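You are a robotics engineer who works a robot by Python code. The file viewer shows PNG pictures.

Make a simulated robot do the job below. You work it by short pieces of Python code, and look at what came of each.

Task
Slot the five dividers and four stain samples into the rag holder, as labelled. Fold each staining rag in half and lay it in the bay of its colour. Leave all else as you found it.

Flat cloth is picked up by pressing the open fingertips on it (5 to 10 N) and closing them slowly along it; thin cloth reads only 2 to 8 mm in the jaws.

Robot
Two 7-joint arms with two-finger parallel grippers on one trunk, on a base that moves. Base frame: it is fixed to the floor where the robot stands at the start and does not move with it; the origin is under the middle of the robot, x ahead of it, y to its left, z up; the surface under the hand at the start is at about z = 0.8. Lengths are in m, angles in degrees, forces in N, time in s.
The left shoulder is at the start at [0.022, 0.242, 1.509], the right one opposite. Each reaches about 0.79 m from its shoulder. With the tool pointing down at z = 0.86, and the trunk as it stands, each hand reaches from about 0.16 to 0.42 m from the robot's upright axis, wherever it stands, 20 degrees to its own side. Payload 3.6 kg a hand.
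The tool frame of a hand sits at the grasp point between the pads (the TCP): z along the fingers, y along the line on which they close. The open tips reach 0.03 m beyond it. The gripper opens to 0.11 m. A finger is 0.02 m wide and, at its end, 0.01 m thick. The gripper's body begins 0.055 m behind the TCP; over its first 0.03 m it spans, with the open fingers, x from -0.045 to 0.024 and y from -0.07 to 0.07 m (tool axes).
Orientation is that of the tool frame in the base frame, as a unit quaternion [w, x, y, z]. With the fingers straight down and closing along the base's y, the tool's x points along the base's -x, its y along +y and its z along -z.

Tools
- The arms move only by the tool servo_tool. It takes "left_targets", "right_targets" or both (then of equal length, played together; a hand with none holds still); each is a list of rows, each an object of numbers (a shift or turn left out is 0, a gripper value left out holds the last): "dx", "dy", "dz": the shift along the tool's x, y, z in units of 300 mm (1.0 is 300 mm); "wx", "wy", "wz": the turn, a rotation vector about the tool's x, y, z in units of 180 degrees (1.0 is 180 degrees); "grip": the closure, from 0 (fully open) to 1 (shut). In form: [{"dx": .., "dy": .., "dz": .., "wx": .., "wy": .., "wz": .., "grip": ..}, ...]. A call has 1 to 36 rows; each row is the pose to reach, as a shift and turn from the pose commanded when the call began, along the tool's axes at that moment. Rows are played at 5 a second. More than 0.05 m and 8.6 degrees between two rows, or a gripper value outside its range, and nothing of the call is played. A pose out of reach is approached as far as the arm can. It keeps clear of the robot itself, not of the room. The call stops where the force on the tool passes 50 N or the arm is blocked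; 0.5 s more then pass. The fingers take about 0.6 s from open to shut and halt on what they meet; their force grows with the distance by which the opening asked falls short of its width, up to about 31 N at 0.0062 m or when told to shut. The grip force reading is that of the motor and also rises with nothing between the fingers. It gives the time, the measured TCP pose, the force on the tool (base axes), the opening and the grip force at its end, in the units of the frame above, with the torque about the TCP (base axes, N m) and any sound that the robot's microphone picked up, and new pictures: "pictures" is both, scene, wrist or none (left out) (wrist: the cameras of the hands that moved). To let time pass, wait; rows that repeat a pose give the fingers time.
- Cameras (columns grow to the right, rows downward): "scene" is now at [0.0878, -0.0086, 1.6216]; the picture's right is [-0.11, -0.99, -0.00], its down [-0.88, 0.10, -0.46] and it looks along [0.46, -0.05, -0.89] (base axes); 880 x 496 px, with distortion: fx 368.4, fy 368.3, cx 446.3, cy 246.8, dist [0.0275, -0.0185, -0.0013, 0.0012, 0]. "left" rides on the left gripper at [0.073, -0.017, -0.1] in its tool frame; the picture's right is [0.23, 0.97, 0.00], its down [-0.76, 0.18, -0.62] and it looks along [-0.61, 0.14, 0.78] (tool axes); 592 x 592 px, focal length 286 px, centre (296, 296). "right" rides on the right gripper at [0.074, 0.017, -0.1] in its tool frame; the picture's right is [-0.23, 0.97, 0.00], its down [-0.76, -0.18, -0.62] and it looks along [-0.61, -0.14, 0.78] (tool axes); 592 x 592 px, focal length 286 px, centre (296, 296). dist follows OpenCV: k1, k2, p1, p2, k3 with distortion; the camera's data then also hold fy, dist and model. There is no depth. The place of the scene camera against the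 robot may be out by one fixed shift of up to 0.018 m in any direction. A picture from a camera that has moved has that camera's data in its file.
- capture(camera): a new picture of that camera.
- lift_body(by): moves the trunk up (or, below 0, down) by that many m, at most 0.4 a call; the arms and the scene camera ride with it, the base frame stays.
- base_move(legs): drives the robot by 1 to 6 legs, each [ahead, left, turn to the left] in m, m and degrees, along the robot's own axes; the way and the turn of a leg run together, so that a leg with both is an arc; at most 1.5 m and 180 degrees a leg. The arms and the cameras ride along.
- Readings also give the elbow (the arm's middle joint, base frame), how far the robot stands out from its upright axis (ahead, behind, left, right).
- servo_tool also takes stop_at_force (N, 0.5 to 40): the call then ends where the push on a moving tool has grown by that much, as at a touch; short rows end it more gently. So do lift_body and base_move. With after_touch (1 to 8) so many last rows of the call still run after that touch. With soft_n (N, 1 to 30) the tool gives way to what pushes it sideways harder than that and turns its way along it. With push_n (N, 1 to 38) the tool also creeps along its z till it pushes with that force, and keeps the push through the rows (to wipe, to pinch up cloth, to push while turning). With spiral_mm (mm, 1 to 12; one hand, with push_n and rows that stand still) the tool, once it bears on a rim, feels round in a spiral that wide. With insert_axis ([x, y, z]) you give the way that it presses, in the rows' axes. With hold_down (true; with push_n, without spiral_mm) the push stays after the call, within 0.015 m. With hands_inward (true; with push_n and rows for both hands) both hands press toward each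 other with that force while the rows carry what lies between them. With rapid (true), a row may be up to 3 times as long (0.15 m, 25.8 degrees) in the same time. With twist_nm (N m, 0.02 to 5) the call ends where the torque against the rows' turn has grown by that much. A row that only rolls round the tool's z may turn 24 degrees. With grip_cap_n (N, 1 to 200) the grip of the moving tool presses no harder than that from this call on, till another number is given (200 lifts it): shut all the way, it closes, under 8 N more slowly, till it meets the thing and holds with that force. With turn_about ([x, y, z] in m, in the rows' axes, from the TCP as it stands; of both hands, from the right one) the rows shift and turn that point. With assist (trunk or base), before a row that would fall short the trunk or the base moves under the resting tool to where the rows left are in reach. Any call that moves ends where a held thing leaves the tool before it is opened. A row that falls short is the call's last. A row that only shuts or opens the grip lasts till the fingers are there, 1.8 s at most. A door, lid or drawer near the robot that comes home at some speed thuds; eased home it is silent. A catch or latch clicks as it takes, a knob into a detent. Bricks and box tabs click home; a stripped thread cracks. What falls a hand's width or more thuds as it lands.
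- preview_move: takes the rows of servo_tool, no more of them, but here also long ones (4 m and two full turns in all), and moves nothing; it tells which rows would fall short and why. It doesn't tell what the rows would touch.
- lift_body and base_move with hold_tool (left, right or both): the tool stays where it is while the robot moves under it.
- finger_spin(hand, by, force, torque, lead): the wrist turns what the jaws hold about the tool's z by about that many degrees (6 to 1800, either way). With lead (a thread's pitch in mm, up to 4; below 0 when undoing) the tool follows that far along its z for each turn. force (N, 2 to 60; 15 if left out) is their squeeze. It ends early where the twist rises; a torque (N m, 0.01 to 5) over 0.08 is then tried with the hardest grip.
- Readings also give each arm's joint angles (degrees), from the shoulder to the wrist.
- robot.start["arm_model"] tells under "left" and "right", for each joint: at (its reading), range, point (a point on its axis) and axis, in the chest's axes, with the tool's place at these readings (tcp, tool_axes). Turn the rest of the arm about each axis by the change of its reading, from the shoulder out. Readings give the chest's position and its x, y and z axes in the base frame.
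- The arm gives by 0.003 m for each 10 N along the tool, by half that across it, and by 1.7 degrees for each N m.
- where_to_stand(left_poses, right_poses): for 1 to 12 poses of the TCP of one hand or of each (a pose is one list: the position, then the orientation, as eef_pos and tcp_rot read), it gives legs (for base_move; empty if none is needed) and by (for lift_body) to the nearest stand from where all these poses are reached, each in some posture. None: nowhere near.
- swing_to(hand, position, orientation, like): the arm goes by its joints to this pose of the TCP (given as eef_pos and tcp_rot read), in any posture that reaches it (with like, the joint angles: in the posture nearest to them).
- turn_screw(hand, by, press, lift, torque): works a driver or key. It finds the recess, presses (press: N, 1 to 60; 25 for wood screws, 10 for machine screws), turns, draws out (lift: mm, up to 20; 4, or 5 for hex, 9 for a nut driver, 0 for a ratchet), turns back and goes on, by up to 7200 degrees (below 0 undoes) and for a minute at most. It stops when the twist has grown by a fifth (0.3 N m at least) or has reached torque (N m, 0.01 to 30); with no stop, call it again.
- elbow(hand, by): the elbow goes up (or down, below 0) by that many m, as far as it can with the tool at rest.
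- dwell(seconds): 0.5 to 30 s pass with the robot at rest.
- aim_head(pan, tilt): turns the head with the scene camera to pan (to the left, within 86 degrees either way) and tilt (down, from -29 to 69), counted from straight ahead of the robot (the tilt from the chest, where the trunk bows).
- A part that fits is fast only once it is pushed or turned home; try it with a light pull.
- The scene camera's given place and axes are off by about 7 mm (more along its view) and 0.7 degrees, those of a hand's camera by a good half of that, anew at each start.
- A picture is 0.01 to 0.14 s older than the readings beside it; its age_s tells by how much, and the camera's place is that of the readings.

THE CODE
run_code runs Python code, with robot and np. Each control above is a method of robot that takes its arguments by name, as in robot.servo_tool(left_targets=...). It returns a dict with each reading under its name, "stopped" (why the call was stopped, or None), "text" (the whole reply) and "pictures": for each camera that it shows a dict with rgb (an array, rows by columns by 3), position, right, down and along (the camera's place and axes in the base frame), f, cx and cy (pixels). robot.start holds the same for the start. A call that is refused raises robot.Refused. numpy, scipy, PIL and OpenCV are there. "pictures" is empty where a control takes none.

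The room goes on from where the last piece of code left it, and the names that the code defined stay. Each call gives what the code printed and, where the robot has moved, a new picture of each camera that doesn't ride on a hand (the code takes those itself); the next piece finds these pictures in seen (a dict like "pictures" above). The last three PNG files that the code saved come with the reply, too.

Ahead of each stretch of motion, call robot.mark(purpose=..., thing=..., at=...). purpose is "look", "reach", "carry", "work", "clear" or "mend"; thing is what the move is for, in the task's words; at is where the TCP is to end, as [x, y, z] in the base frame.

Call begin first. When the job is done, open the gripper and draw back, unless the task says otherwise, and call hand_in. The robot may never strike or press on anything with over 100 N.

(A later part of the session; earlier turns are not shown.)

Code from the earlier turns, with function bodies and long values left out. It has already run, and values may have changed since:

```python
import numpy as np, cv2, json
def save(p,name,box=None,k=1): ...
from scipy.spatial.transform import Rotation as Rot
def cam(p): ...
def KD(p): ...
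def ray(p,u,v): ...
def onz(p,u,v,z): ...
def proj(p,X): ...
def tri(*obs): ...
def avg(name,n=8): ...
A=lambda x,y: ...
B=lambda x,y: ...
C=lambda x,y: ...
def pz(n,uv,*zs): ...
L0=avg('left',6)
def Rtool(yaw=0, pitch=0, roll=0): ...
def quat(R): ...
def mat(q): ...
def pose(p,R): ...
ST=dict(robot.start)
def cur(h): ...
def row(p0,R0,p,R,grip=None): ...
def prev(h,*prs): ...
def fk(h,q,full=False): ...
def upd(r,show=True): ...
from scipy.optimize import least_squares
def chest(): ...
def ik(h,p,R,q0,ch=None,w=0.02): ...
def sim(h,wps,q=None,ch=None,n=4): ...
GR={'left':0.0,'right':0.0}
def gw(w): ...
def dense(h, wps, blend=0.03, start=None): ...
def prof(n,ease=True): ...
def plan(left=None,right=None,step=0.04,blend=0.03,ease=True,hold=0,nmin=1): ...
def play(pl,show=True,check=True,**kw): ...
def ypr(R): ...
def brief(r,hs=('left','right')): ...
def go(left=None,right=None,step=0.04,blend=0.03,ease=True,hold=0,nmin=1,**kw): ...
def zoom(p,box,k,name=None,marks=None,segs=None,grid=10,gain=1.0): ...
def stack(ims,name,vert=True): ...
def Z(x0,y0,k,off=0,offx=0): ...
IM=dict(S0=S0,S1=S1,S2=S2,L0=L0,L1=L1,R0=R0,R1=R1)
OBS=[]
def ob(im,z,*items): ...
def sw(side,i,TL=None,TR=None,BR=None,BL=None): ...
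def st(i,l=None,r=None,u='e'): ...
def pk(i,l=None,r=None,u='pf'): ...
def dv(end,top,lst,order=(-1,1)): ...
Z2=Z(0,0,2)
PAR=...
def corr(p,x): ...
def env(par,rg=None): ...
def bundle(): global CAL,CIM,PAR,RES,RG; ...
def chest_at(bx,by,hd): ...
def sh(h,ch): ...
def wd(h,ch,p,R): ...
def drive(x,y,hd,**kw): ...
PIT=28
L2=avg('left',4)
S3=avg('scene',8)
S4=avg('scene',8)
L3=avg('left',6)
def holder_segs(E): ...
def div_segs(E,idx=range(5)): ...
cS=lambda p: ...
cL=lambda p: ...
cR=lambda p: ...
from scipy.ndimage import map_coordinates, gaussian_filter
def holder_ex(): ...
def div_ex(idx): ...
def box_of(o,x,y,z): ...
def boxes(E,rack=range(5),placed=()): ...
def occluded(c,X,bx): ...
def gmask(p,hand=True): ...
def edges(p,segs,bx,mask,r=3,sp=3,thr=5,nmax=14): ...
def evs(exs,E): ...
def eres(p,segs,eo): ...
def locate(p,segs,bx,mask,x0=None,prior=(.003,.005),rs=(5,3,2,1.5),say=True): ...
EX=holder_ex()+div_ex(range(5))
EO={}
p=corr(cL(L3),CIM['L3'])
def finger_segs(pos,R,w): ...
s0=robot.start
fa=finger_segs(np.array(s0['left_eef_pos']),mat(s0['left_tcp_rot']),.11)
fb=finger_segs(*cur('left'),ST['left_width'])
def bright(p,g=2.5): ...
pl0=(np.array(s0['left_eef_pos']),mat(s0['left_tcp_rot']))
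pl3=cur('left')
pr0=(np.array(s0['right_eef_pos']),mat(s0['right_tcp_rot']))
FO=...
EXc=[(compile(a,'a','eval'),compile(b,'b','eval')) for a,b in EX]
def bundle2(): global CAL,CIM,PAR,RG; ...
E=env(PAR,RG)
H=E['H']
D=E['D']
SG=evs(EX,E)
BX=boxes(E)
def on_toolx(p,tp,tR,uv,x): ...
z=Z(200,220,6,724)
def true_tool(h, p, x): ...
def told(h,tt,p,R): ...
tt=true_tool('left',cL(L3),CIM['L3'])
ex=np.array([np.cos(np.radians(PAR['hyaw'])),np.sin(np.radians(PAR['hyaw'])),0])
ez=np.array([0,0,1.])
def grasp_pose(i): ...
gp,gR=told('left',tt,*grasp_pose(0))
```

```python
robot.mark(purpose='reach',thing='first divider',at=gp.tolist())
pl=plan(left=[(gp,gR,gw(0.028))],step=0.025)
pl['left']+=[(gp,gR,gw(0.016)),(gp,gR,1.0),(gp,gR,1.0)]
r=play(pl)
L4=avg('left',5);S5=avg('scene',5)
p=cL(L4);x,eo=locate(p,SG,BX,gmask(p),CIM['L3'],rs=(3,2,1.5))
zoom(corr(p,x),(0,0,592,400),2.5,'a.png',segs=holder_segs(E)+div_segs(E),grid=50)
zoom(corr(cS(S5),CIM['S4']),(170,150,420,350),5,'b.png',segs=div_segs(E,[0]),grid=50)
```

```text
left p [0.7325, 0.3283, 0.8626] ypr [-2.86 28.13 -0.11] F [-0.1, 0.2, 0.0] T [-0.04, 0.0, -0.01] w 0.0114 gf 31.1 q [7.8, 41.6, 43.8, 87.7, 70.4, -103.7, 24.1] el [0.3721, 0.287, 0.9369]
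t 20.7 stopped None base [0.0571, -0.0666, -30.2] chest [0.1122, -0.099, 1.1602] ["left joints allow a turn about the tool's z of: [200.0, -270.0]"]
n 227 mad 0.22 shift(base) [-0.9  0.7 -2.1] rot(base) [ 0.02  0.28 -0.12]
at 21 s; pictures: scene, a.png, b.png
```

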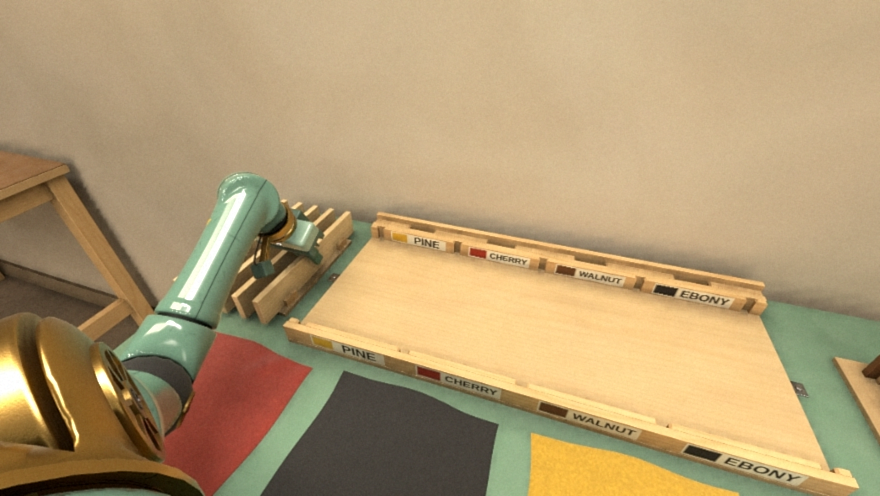

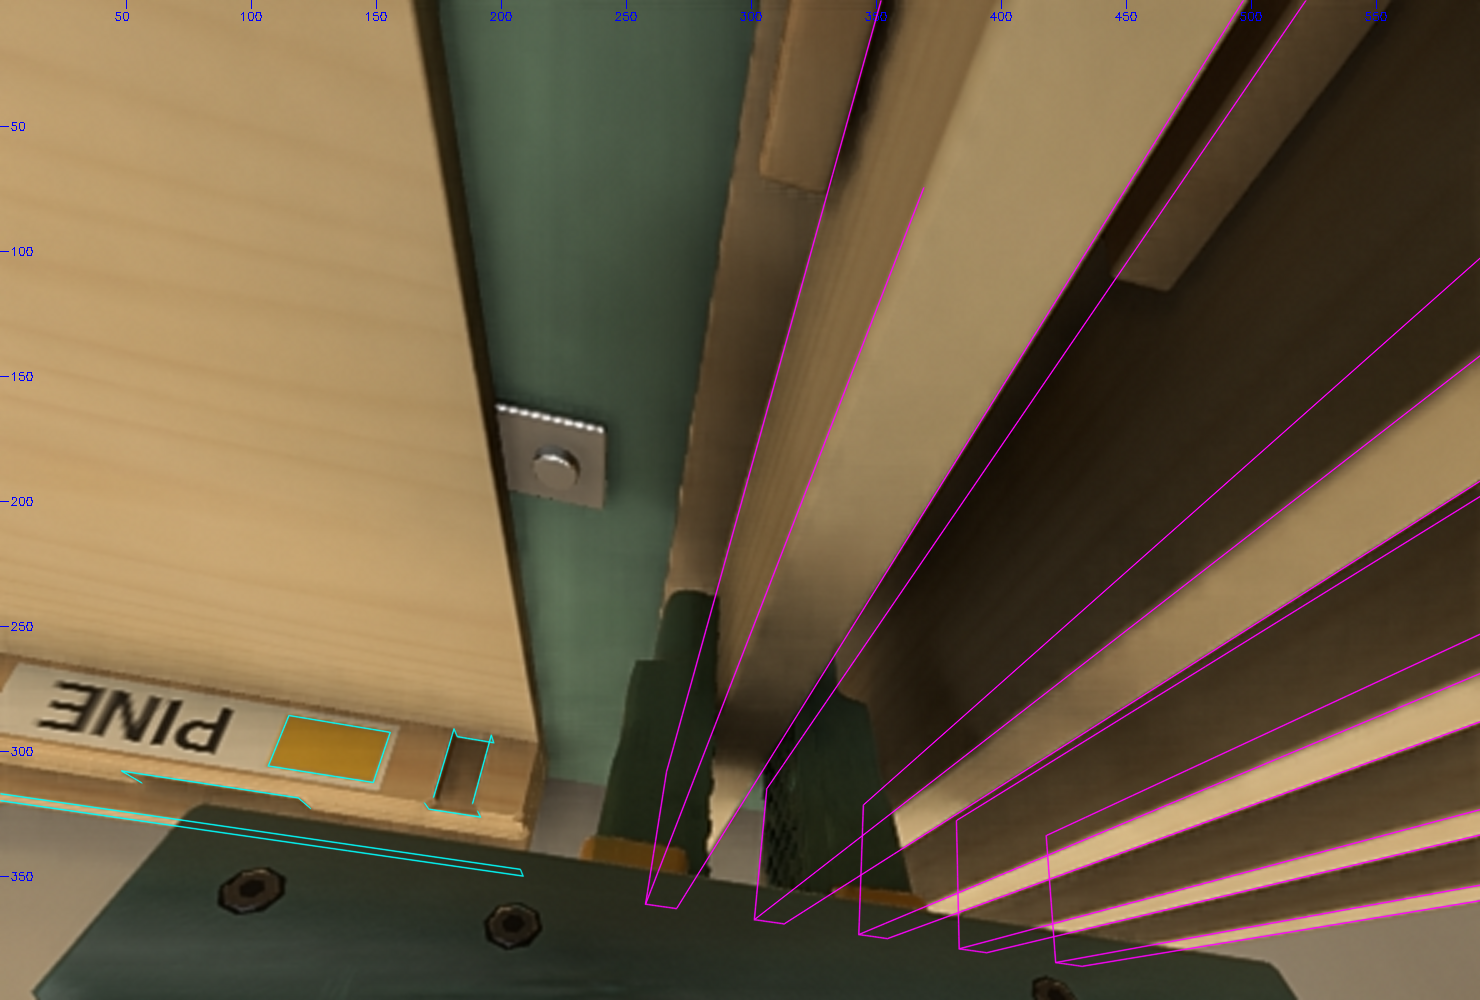

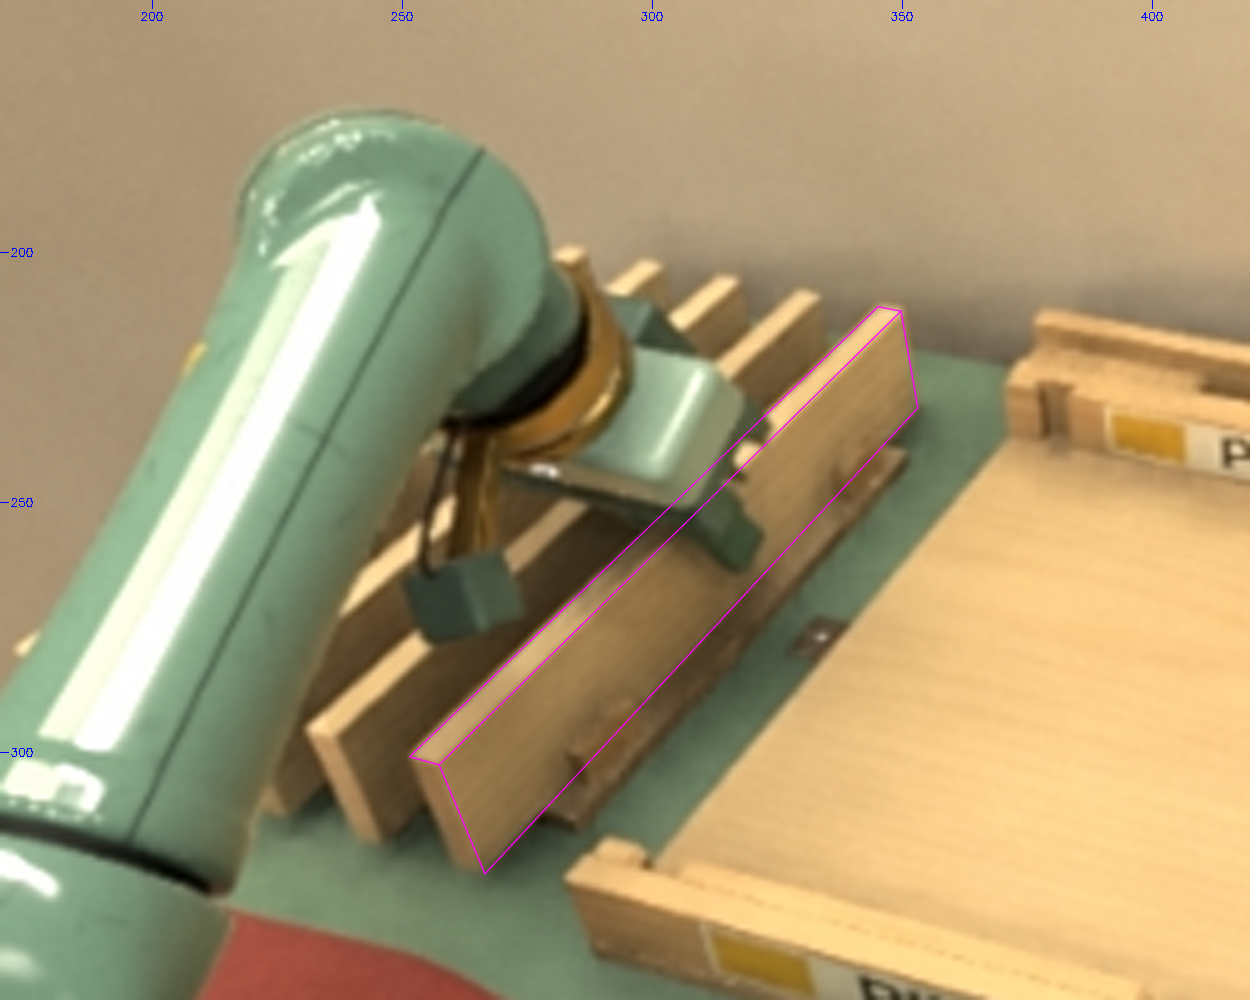

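```python
Rh=Rot.from_euler('z',PAR['hyaw'],degrees=True).as_matrix()
def set_held(h,tt,o,Ro):
    global HELD
    HELD=(Ro.T@(tt[0]-o),Ro.T@tt[1])
def tool_for(o,Ro): return np.array(o)+Ro@HELD[0],Ro@HELD[1]
def held_pose(tt):
    Ro=tt[1]@HELD[1].T;return tt[0]-Ro@HELD[0],Ro
def slot_pose(i,dz=0,du=0,dv=0,tilt=0): return H(du,(2-i)*PAR['P']+dv,PAR['zf']+dz),Rh@Rot.from_euler('y',tilt,degrees=True).as_matrix()
tt=true_tool('left',p,x);set_held('left',tt,D(0,0,0,0),Rh);print(HELD[0],ypr(HELD[1]))
def hold_segs(o,Ro,dims):
    l,t,hh=dims;c=lambda a,b,z:o+Ro@np.array([a*l/2,b*t/2,z*hh]);s=[]
    for a in(1,-1):
        for b in(1,-1):s+=[(c(a,b,0),c(a,b,1))]
        for z in(0,1):s+=[(c(a,-1,z),c(a,1,z)),(c(-1,a,z),c(1,a,z))]
    return np.array(s),box_of(c(-1,-1,0),c(1,-1,0),c(-1,1,0),c(-1,-1,1))
DD=(PAR['DL'],PAR['DT'],PAR['DH'])
p0,R0_=cur('left')
hp,hR=told('left',tt,*tool_for(*slot_pose(0,0.039)))
up=p0+ez*0.06
robot.mark(purpose='carry',thing='first divider to its slots',at=(hp-ez*0.039).tolist())
r=go(left=[(up,R0_),(hp+ez*0.022,hR),(hp,hR)],step=0.03,blend=0.02)
def look_div(rack,placed,x0=None,box=None):
    Lp=cL(avg('left',5));Sp=cS(avg('scene',6))
    sg=evs(holder_ex()+div_ex(rack),E);bx=boxes(E,rack,placed)
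    tp,tR=cur('left');hs,hb=hold_segs(*held_pose((tp+TOFF,tR)),(DD[0]+.006,DD[1]+.006,DD[2]+.003))
    x,eo=locate(Lp,sg,bx+[hb],gmask(Lp),x0,rs=(4,3,2,1.5))
    tt=true_tool('left',Lp,x);o,Ro=held_pose(tt);hs,hb2=hold_segs(o,Ro,DD)
    xs,eo=locate(Sp,sg,bx+[hb],gmask(Sp,False),CIM['S4'],prior=(.002,.002),rs=(3,2,1.5));Sq=corr(Sp,xs)
    zoom(corr(Lp,x),(0,0,592,380),2.5,'a.png',segs=holder_segs(E)+[(a,b,(255,0,255)) for a,b in hs],grid=50)
    ims=[]
    for s in(-1,1):
        u,v=proj(Sq,o+Ro@[s*DD[0]/2,0,0.01]);ims.append(np.hstack([zoom(Sq,(u-40,v-45,u+40,v+30),9,segs=sgs) for sgs in (None,holder_segs(E)+[(a,b,(255,0,255)) for a,b in hs])]))
    stack(ims,'b.png')
    return tt,x,Lp,Sq
TOFF=tt[0]-p0
tt,xl,Lp,Sq=look_div([1,2,3,4],[],x)
def report(tt,i):
    o,Ro=held_pose(tt);o0,R0s=slot_pose(i);print('held - seat (u,v,z) mm',(Rh.T@(o-o0)*1000).round(1),'rot xyz deg',np.degrees(Rot.from_matrix(Rh.T@Ro).as_rotvec()).round(2))
report(tt,0)
```

```text
[-0.0067 -0.      0.051 ] [-0.28 27.85 -0.1 ]
left p [0.7287, 0.2457, 0.9008] ypr [-2.72 28.24 -0.02] F [0.0, 0.3, -0.6] T [-0.03, 0.03, -0.02] w 0.0114 gf 30.8 q [10.5, 41.9, 34.7, 101.4, 74.2, -114.9, 44.7] el [0.3828, 0.279, 0.9361]
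t 22.5 stopped None base [0.0571, -0.0666, -30.2] chest [0.1123, -0.099, 1.1598] ["left joints allow a turn about the tool's z of: [220.0, -300.0]"]
n 281 mad 0.15 shift(base) [-1.3  0.6 -2.3] rot(base) [ 0.07  0.15 -0.27]
n 330 mad 0.11 shift(base) [ 2.  -1.3 -1.2] rot(base) [0.04 0.   0.02]
held - seat (u,v,z) mm [-0.4 -0.3 39.1] rot xyz deg [ 0.14 -0.24 -0.01]
at 23 s; pictures: scene, a.png, b.png
```

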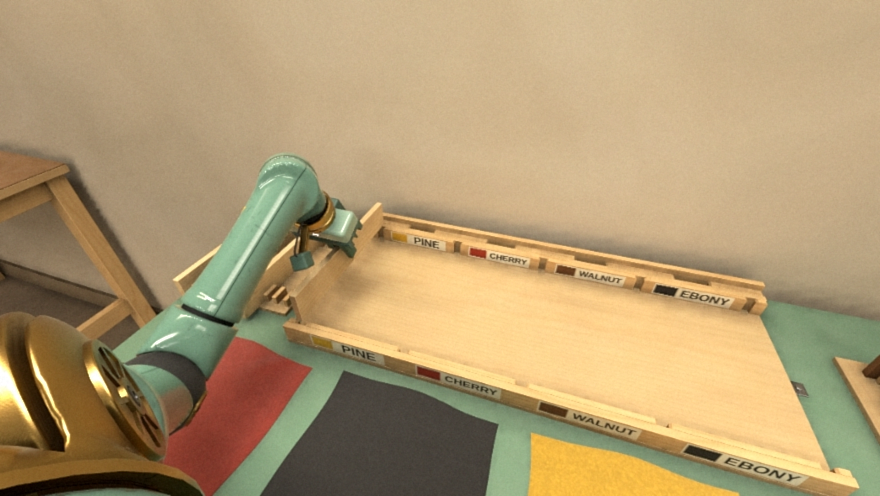

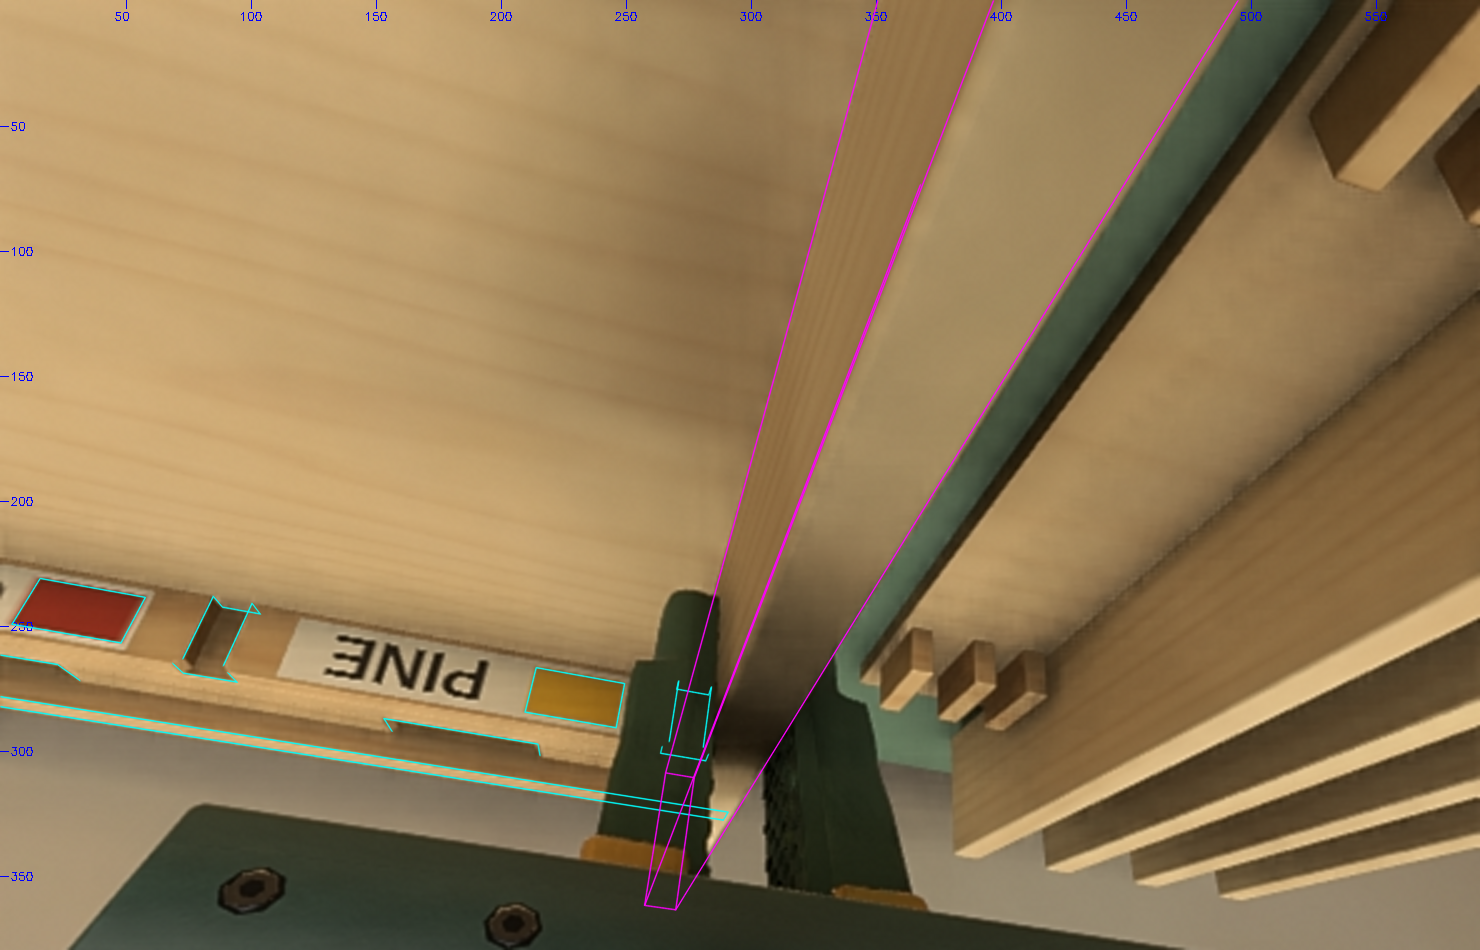

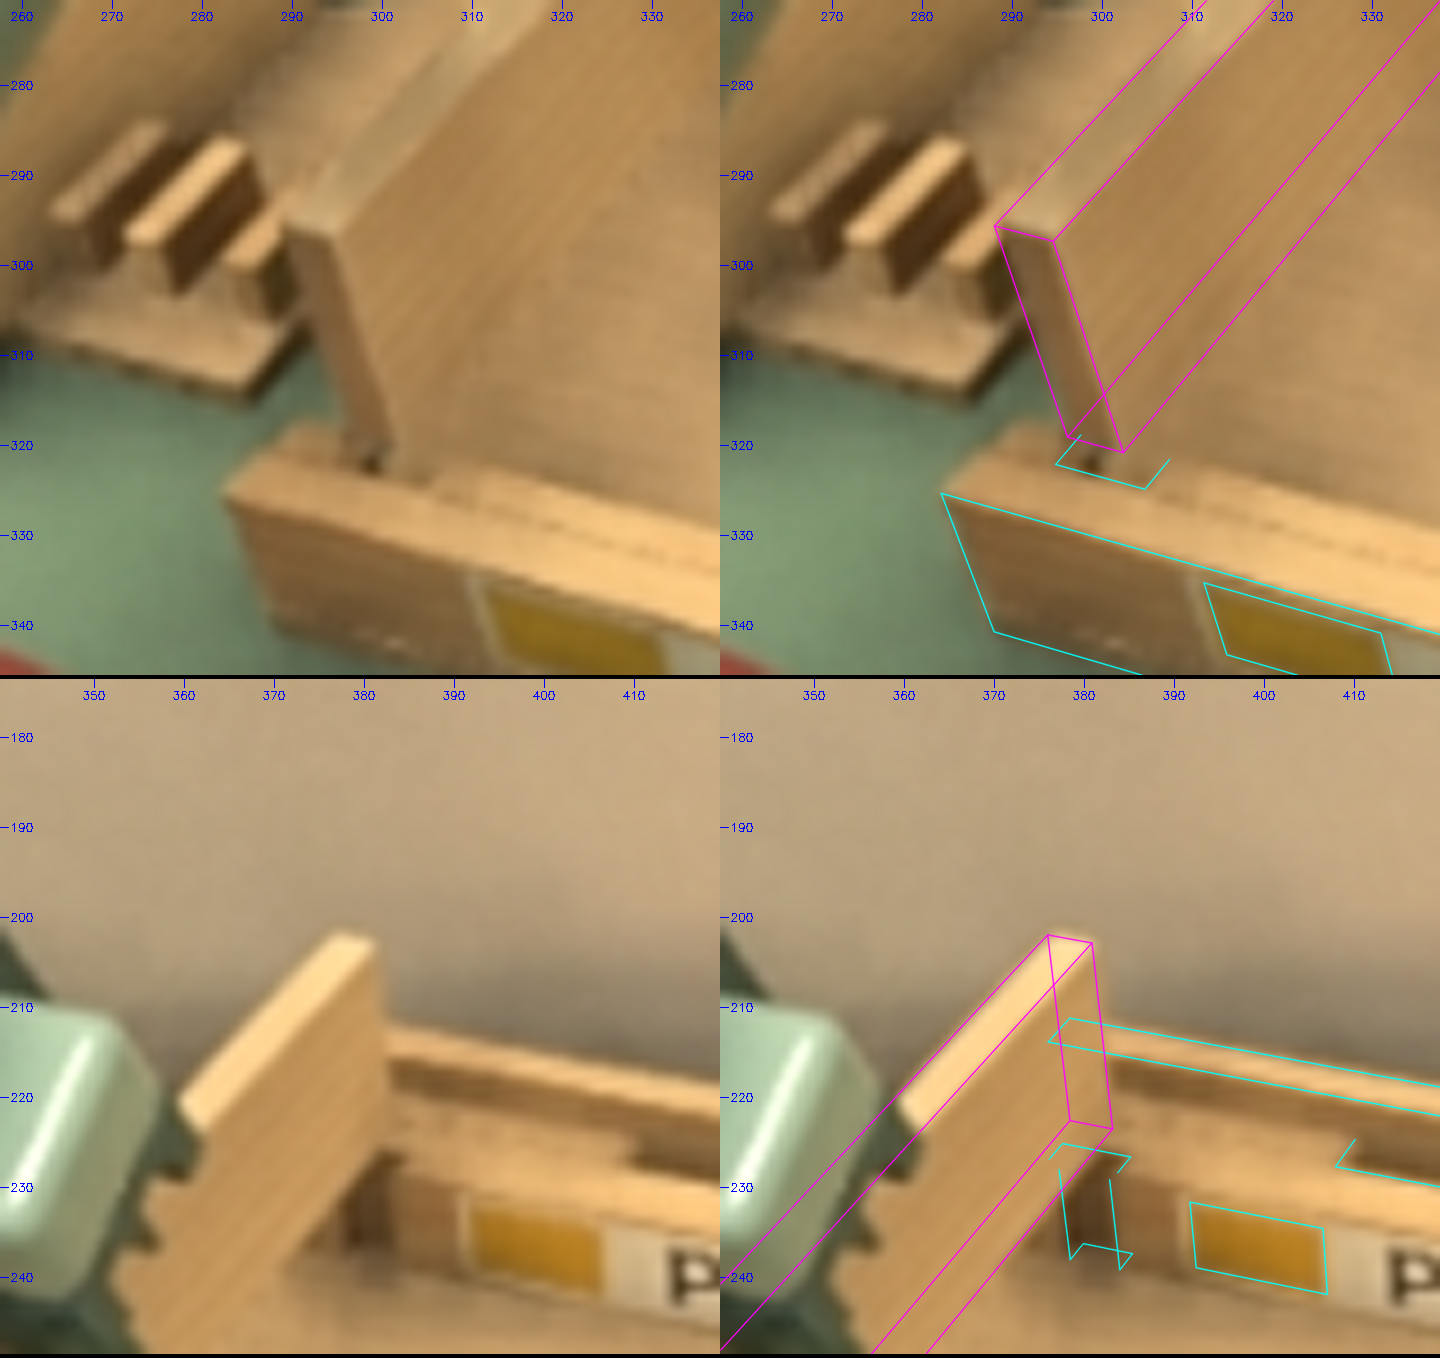

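```python
def insert_div(i,tt,over=0.002,f=6):
    a=told('left',tt,*tool_for(*slot_pose(i,0.034)));b=told('left',tt,*tool_for(*slot_pose(i,-over)))
    off=tt[0]-cur('left')[0]
    r=go(left=[a,b],step=0.005,blend=0,ease=False,stop_at_force=f)
    tp,tR=cur('left');o,Ro=held_pose((tp+off,tt[1]));print('above seat mm',(Rh.T@(o-slot_pose(i)[0])*1000).round(1));return r
robot.mark(purpose='carry',thing='first divider into its slots',at=(hp-ez*0.039).tolist())
r=insert_div(0,tt)
tt,xl,Lp,Sq=look_div([1,2,3,4],[],xl);report(tt,0)
```

```text
left p [0.7294, 0.2462, 0.8619] ypr [-2.59 28.27  0.06] F [1.9, 0.9, 3.4] T [-0.07, -0.19, 0.0] w 0.0114 gf 31.2 q [8.8, 38.7, 33.8, 98.5, 67.8, -106.8, 38.7] el [0.371, 0.2708, 0.923]
t 24.7 stopped None base [0.0571, -0.0666, -30.2] chest [0.112, -0.0995, 1.16] ["left joints allow a turn about the tool's z of: [220.0, -290.0]"]
above seat mm [0.3 0.2 0.2]
n 205 mad 0.25 shift(base) [-1.4  0.6 -2.3] rot(base) [-0.01  0.2  -0.26]
n 347 mad 0.11 shift(base) [ 2.  -0.9 -1.1] rot(base) [0.02 0.01 0.02]
held - seat (u,v,z) mm [0.1 0.1 0.1] rot xyz deg [ 0.14 -0.22  0.14]
at 25 s; pictures: scene, a.png, b.png
```

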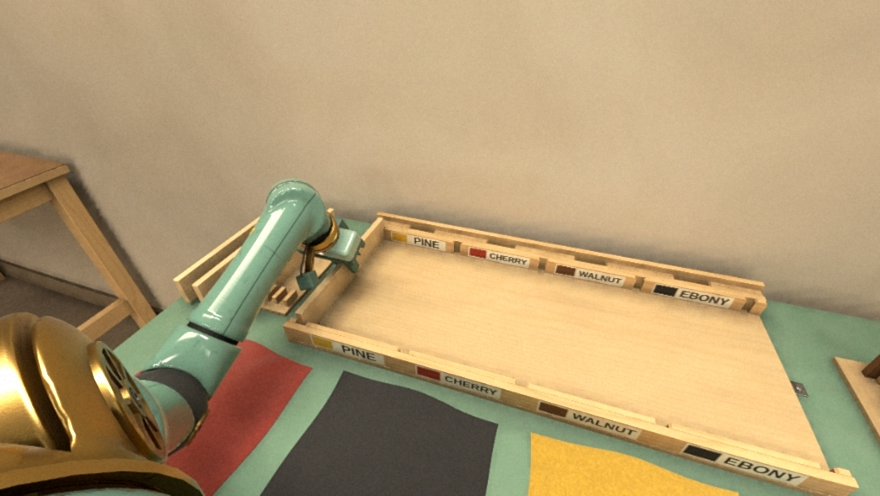

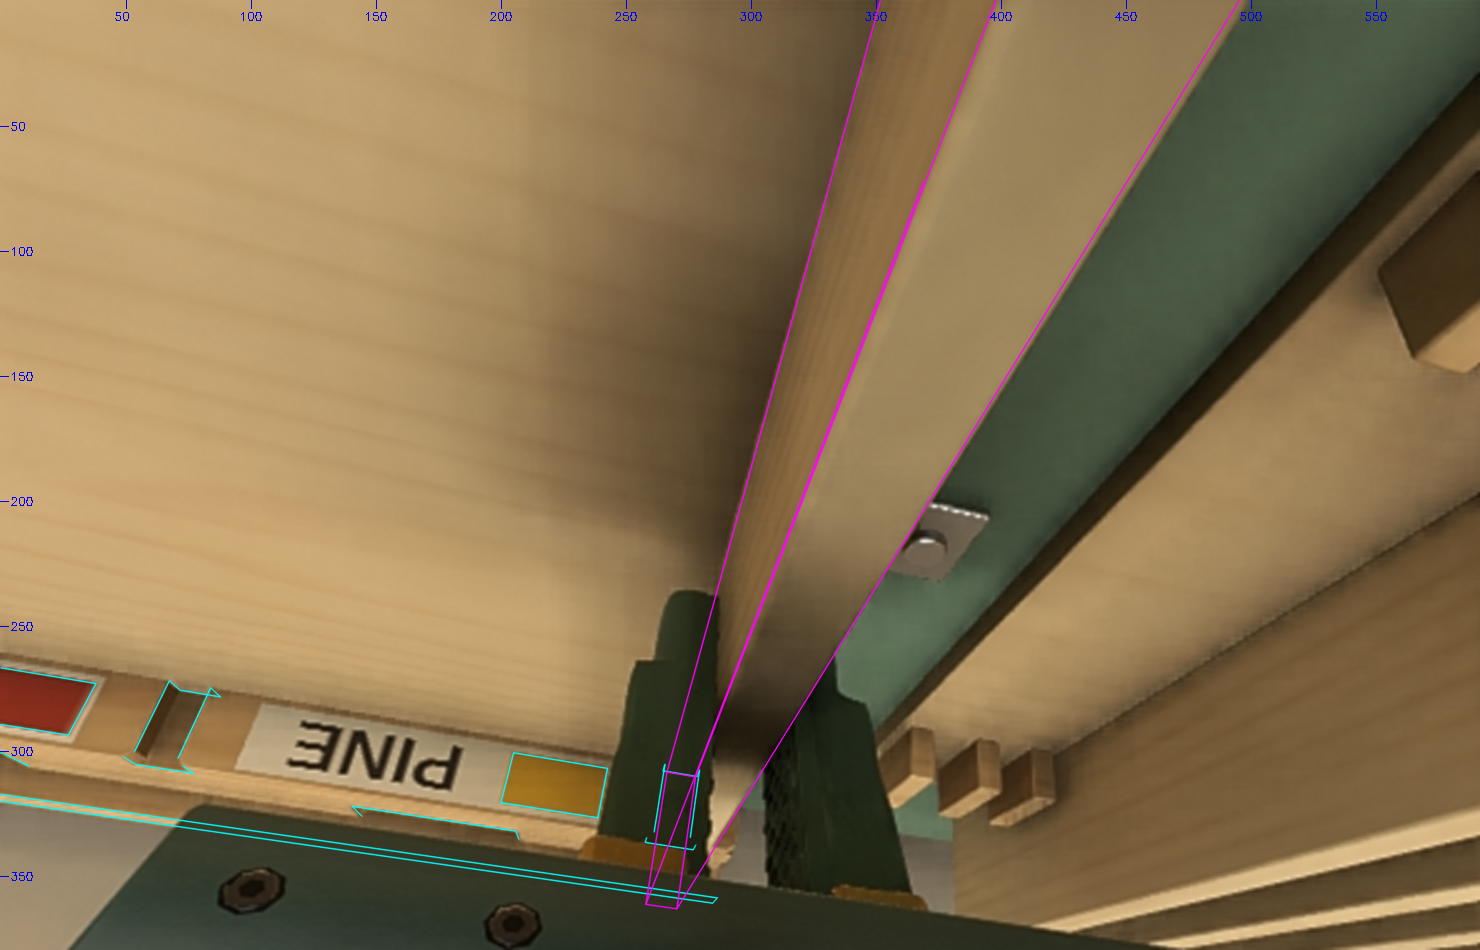

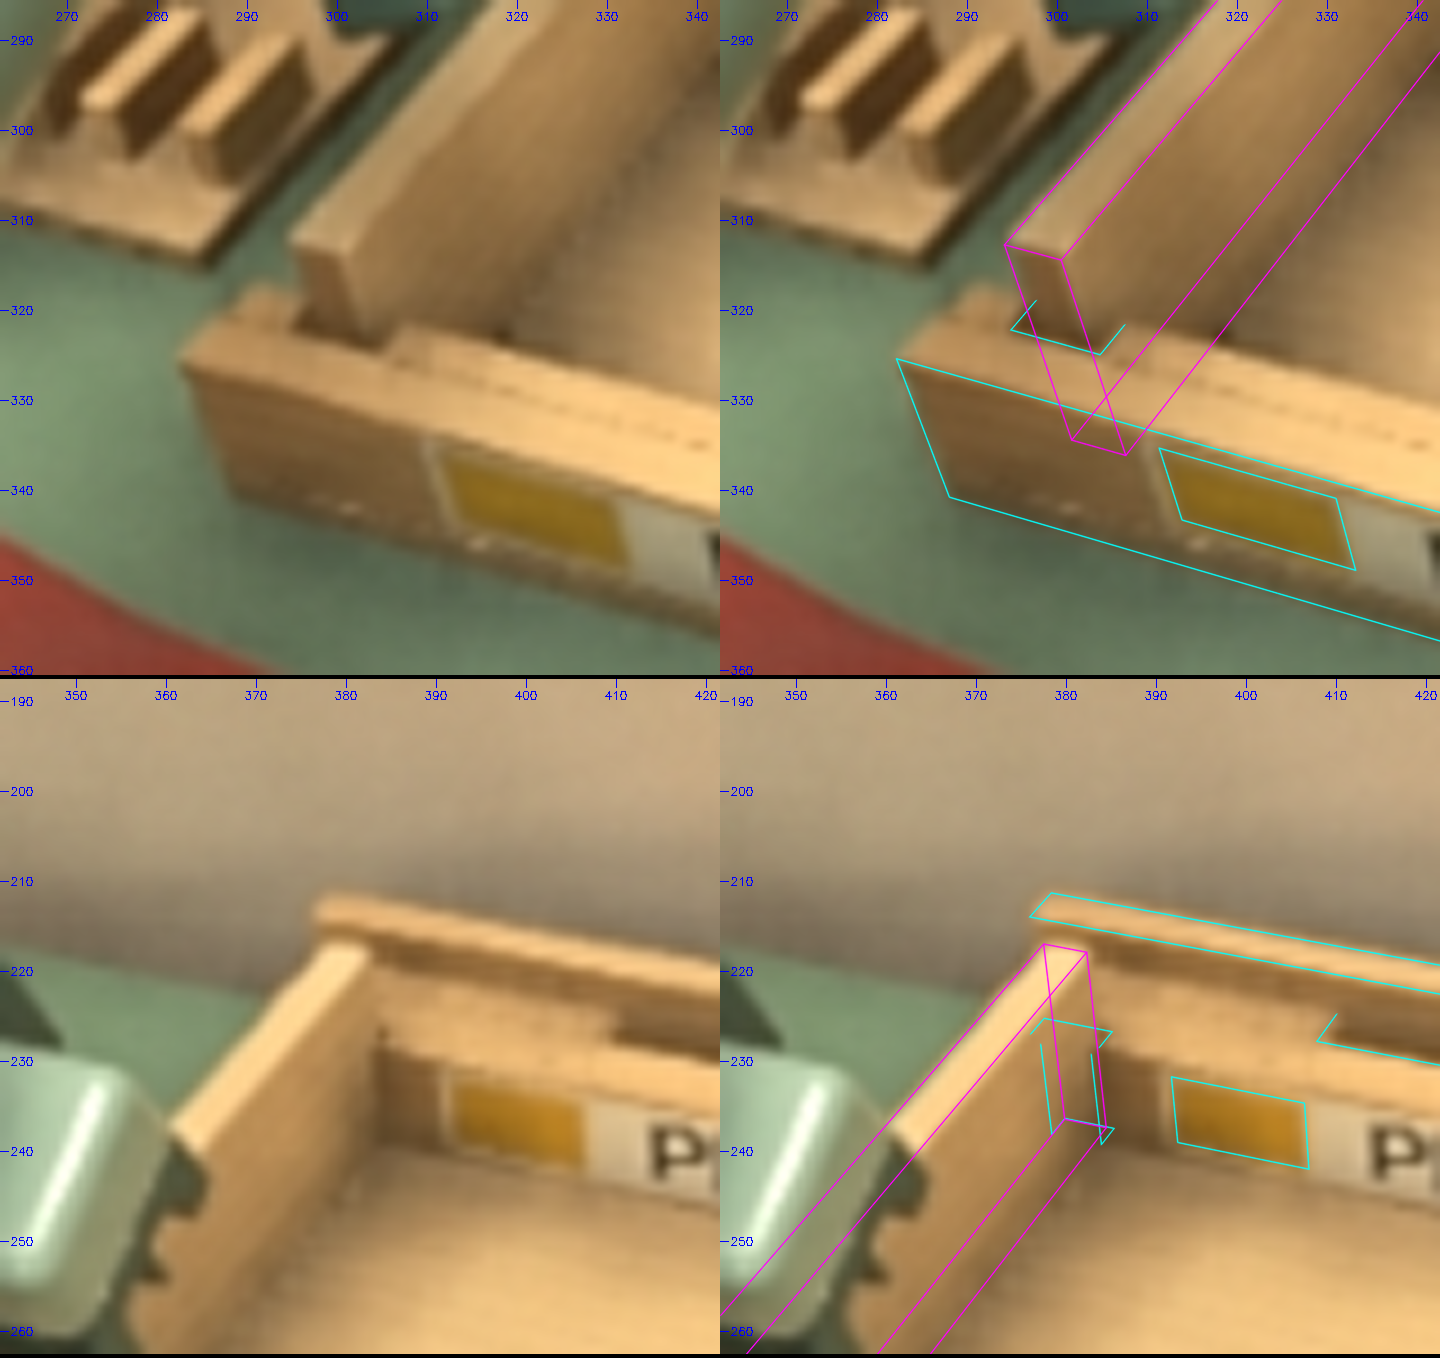

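```python
LAST={}
_cur=cur
REF={}
def play(pl,show=True,check=True,**kw):
    args={}
    for h,ps in pl.items():
        p0,R0_=REF.pop(h) if h in REF else cur(h);args[h+'_targets']=[row(p0,R0_,p,R,g) for p,R,g in ps]
    if check:
        t=robot.preview_move(**args)['text']
        if 'fall short' in t: print('PREVIEW:',t);raise RuntimeError('falls short')
    r=robot.servo_tool(**args,**kw);upd(r,False)
    for h,ps in pl.items():GR[h]=ps[-1][2];LAST[h]=None if r['stopped'] else ps[-1][:2]
    if show: brief(r,list(pl))
    return r
LAST['left']=(cur('left')[0]-ez*0.002,cur('left')[1])
TG=(np.array([-0.0010,0.0007,-0.0021]),Rot.from_rotvec(np.radians([0.02,0.28,-0.12])).as_matrix())
def ttg(): tp,tR=cur('left');return tp+TG[0],TG[1]@tR
ORD=['first','second','third','fourth','fifth']
def fetch_div(i):
    global TOFF,TG
    p0,R0_=cur('left');gp,gR=told('left',ttg(),*grasp_pose(i))
    if LAST.get('left') is not None:REF['left']=LAST['left']
    robot.mark(purpose='reach',thing=ORD[i]+' divider',at=gp.tolist())
    o=gw(0.028);g0=GR['left'];GR['left']=o
    far=np.linalg.norm(gp-p0)>0.3
    pl=plan(left=[(p0+ez*0.06,R0_),(gp+ez*0.06,gR),(gp,gR)],step=0.04 if far else 0.03,blend=0.02)
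    pl['left']=[(p0,R0_,gw(0.02)),(p0,R0_,o)]+pl['left']+[(gp,gR,gw(0.016)),(gp,gR,1.0),(gp,gR,1.0)]
    r=play(pl)
    Lp=cL(avg('left',5));rack=list(range(i,5))
    x,eo=locate(Lp,evs(holder_ex()+div_ex(rack),E),boxes(E,rack,range(i)),gmask(Lp),XG,rs=(4,3,2,1.5))
    tt=true_tool('left',Lp,x);set_held('left',tt,D(i,0,0,0),Rh);TOFF=tt[0]-cur('left')[0];TG=(TOFF,tt[1]@cur('left')[1].T);print('held',HELD[0],ypr(HELD[1]))
    zoom(corr(Lp,x),(0,0,592,380),2,'c.png',segs=holder_segs(E)+div_segs(E,rack),grid=50)
    return tt,x
def carry_div(i,tt):
    p0,R0_=cur('left');hp,hR=told('left',tt,*tool_for(*slot_pose(i,0.039)))
    robot.mark(purpose='carry',thing=ORD[i]+' divider to its slots',at=(hp-ez*0.039).tolist())
    return go(left=[(p0+ez*0.085,R0_),(hp+ez*0.046,hR),(hp,hR)],step=0.04,blend=0.022)
XG=x
tt,XG=fetch_div(1)
assert 0.0105<ST['left_width']<0.0125
carry_div(1,tt)
tt,xl,Lp,Sq=look_div([2,3,4],[0],XG);report(tt,1)
```

```text
left p [0.7345, 0.3698, 0.8615] ypr [-2.72 28.24 -0.02] F [0.0, 0.2, -0.1] T [-0.02, 0.01, 0.0] w 0.0114 gf 31.2 q [9.2, 43.4, 48.0, 80.2, 70.1, -102.1, 15.9] el [0.38, 0.2909, 0.946]
t 28.4 stopped None base [0.0571, -0.0666, -30.2] chest [0.1121, -0.0989, 1.1607] ["left joints allow a turn about the tool's z of: [190.0, -260.0]"]
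n 142 mad 0.22 shift(base) [-4.7  2.  -2.3] rot(base) [-0.09  0.14 -0.36]
held [-0.0103 -0.0002  0.0499] [-0.39 28.11 -0.12]
left p [0.7209, 0.0629, 0.9009] ypr [-2.61 28.24 -0.05] F [0.0, 0.3, -0.6] T [-0.04, 0.0, 0.0] w 0.0114 gf 30.9 q [25.6, 41.6, 0.4, 110.0, 70.7, -121.6, 77.8] el [0.4332, 0.2351, 0.9412]
t 31.5 stopped None base [0.0571, -0.0666, -30.2] chest [0.1122, -0.0991, 1.1603] ["left joints allow a turn about the tool's z of: [260.0, -180.0]"]
n 192 mad 0.17 shift(base) [-2.3 -1.2 -2.3] rot(base) [ 0.1   0.09 -0.25]
n 362 mad 0.12 shift(base) [ 2.3 -0.9 -0.9] rot(base) [0.02 0.04 0.01]
held - seat (u,v,z) mm [ 3.  -1.6 40.4] rot xyz deg [ 0.16 -0.04  0.23]
at 31 s; pictures: scene, c.png, a.png, b.png
```

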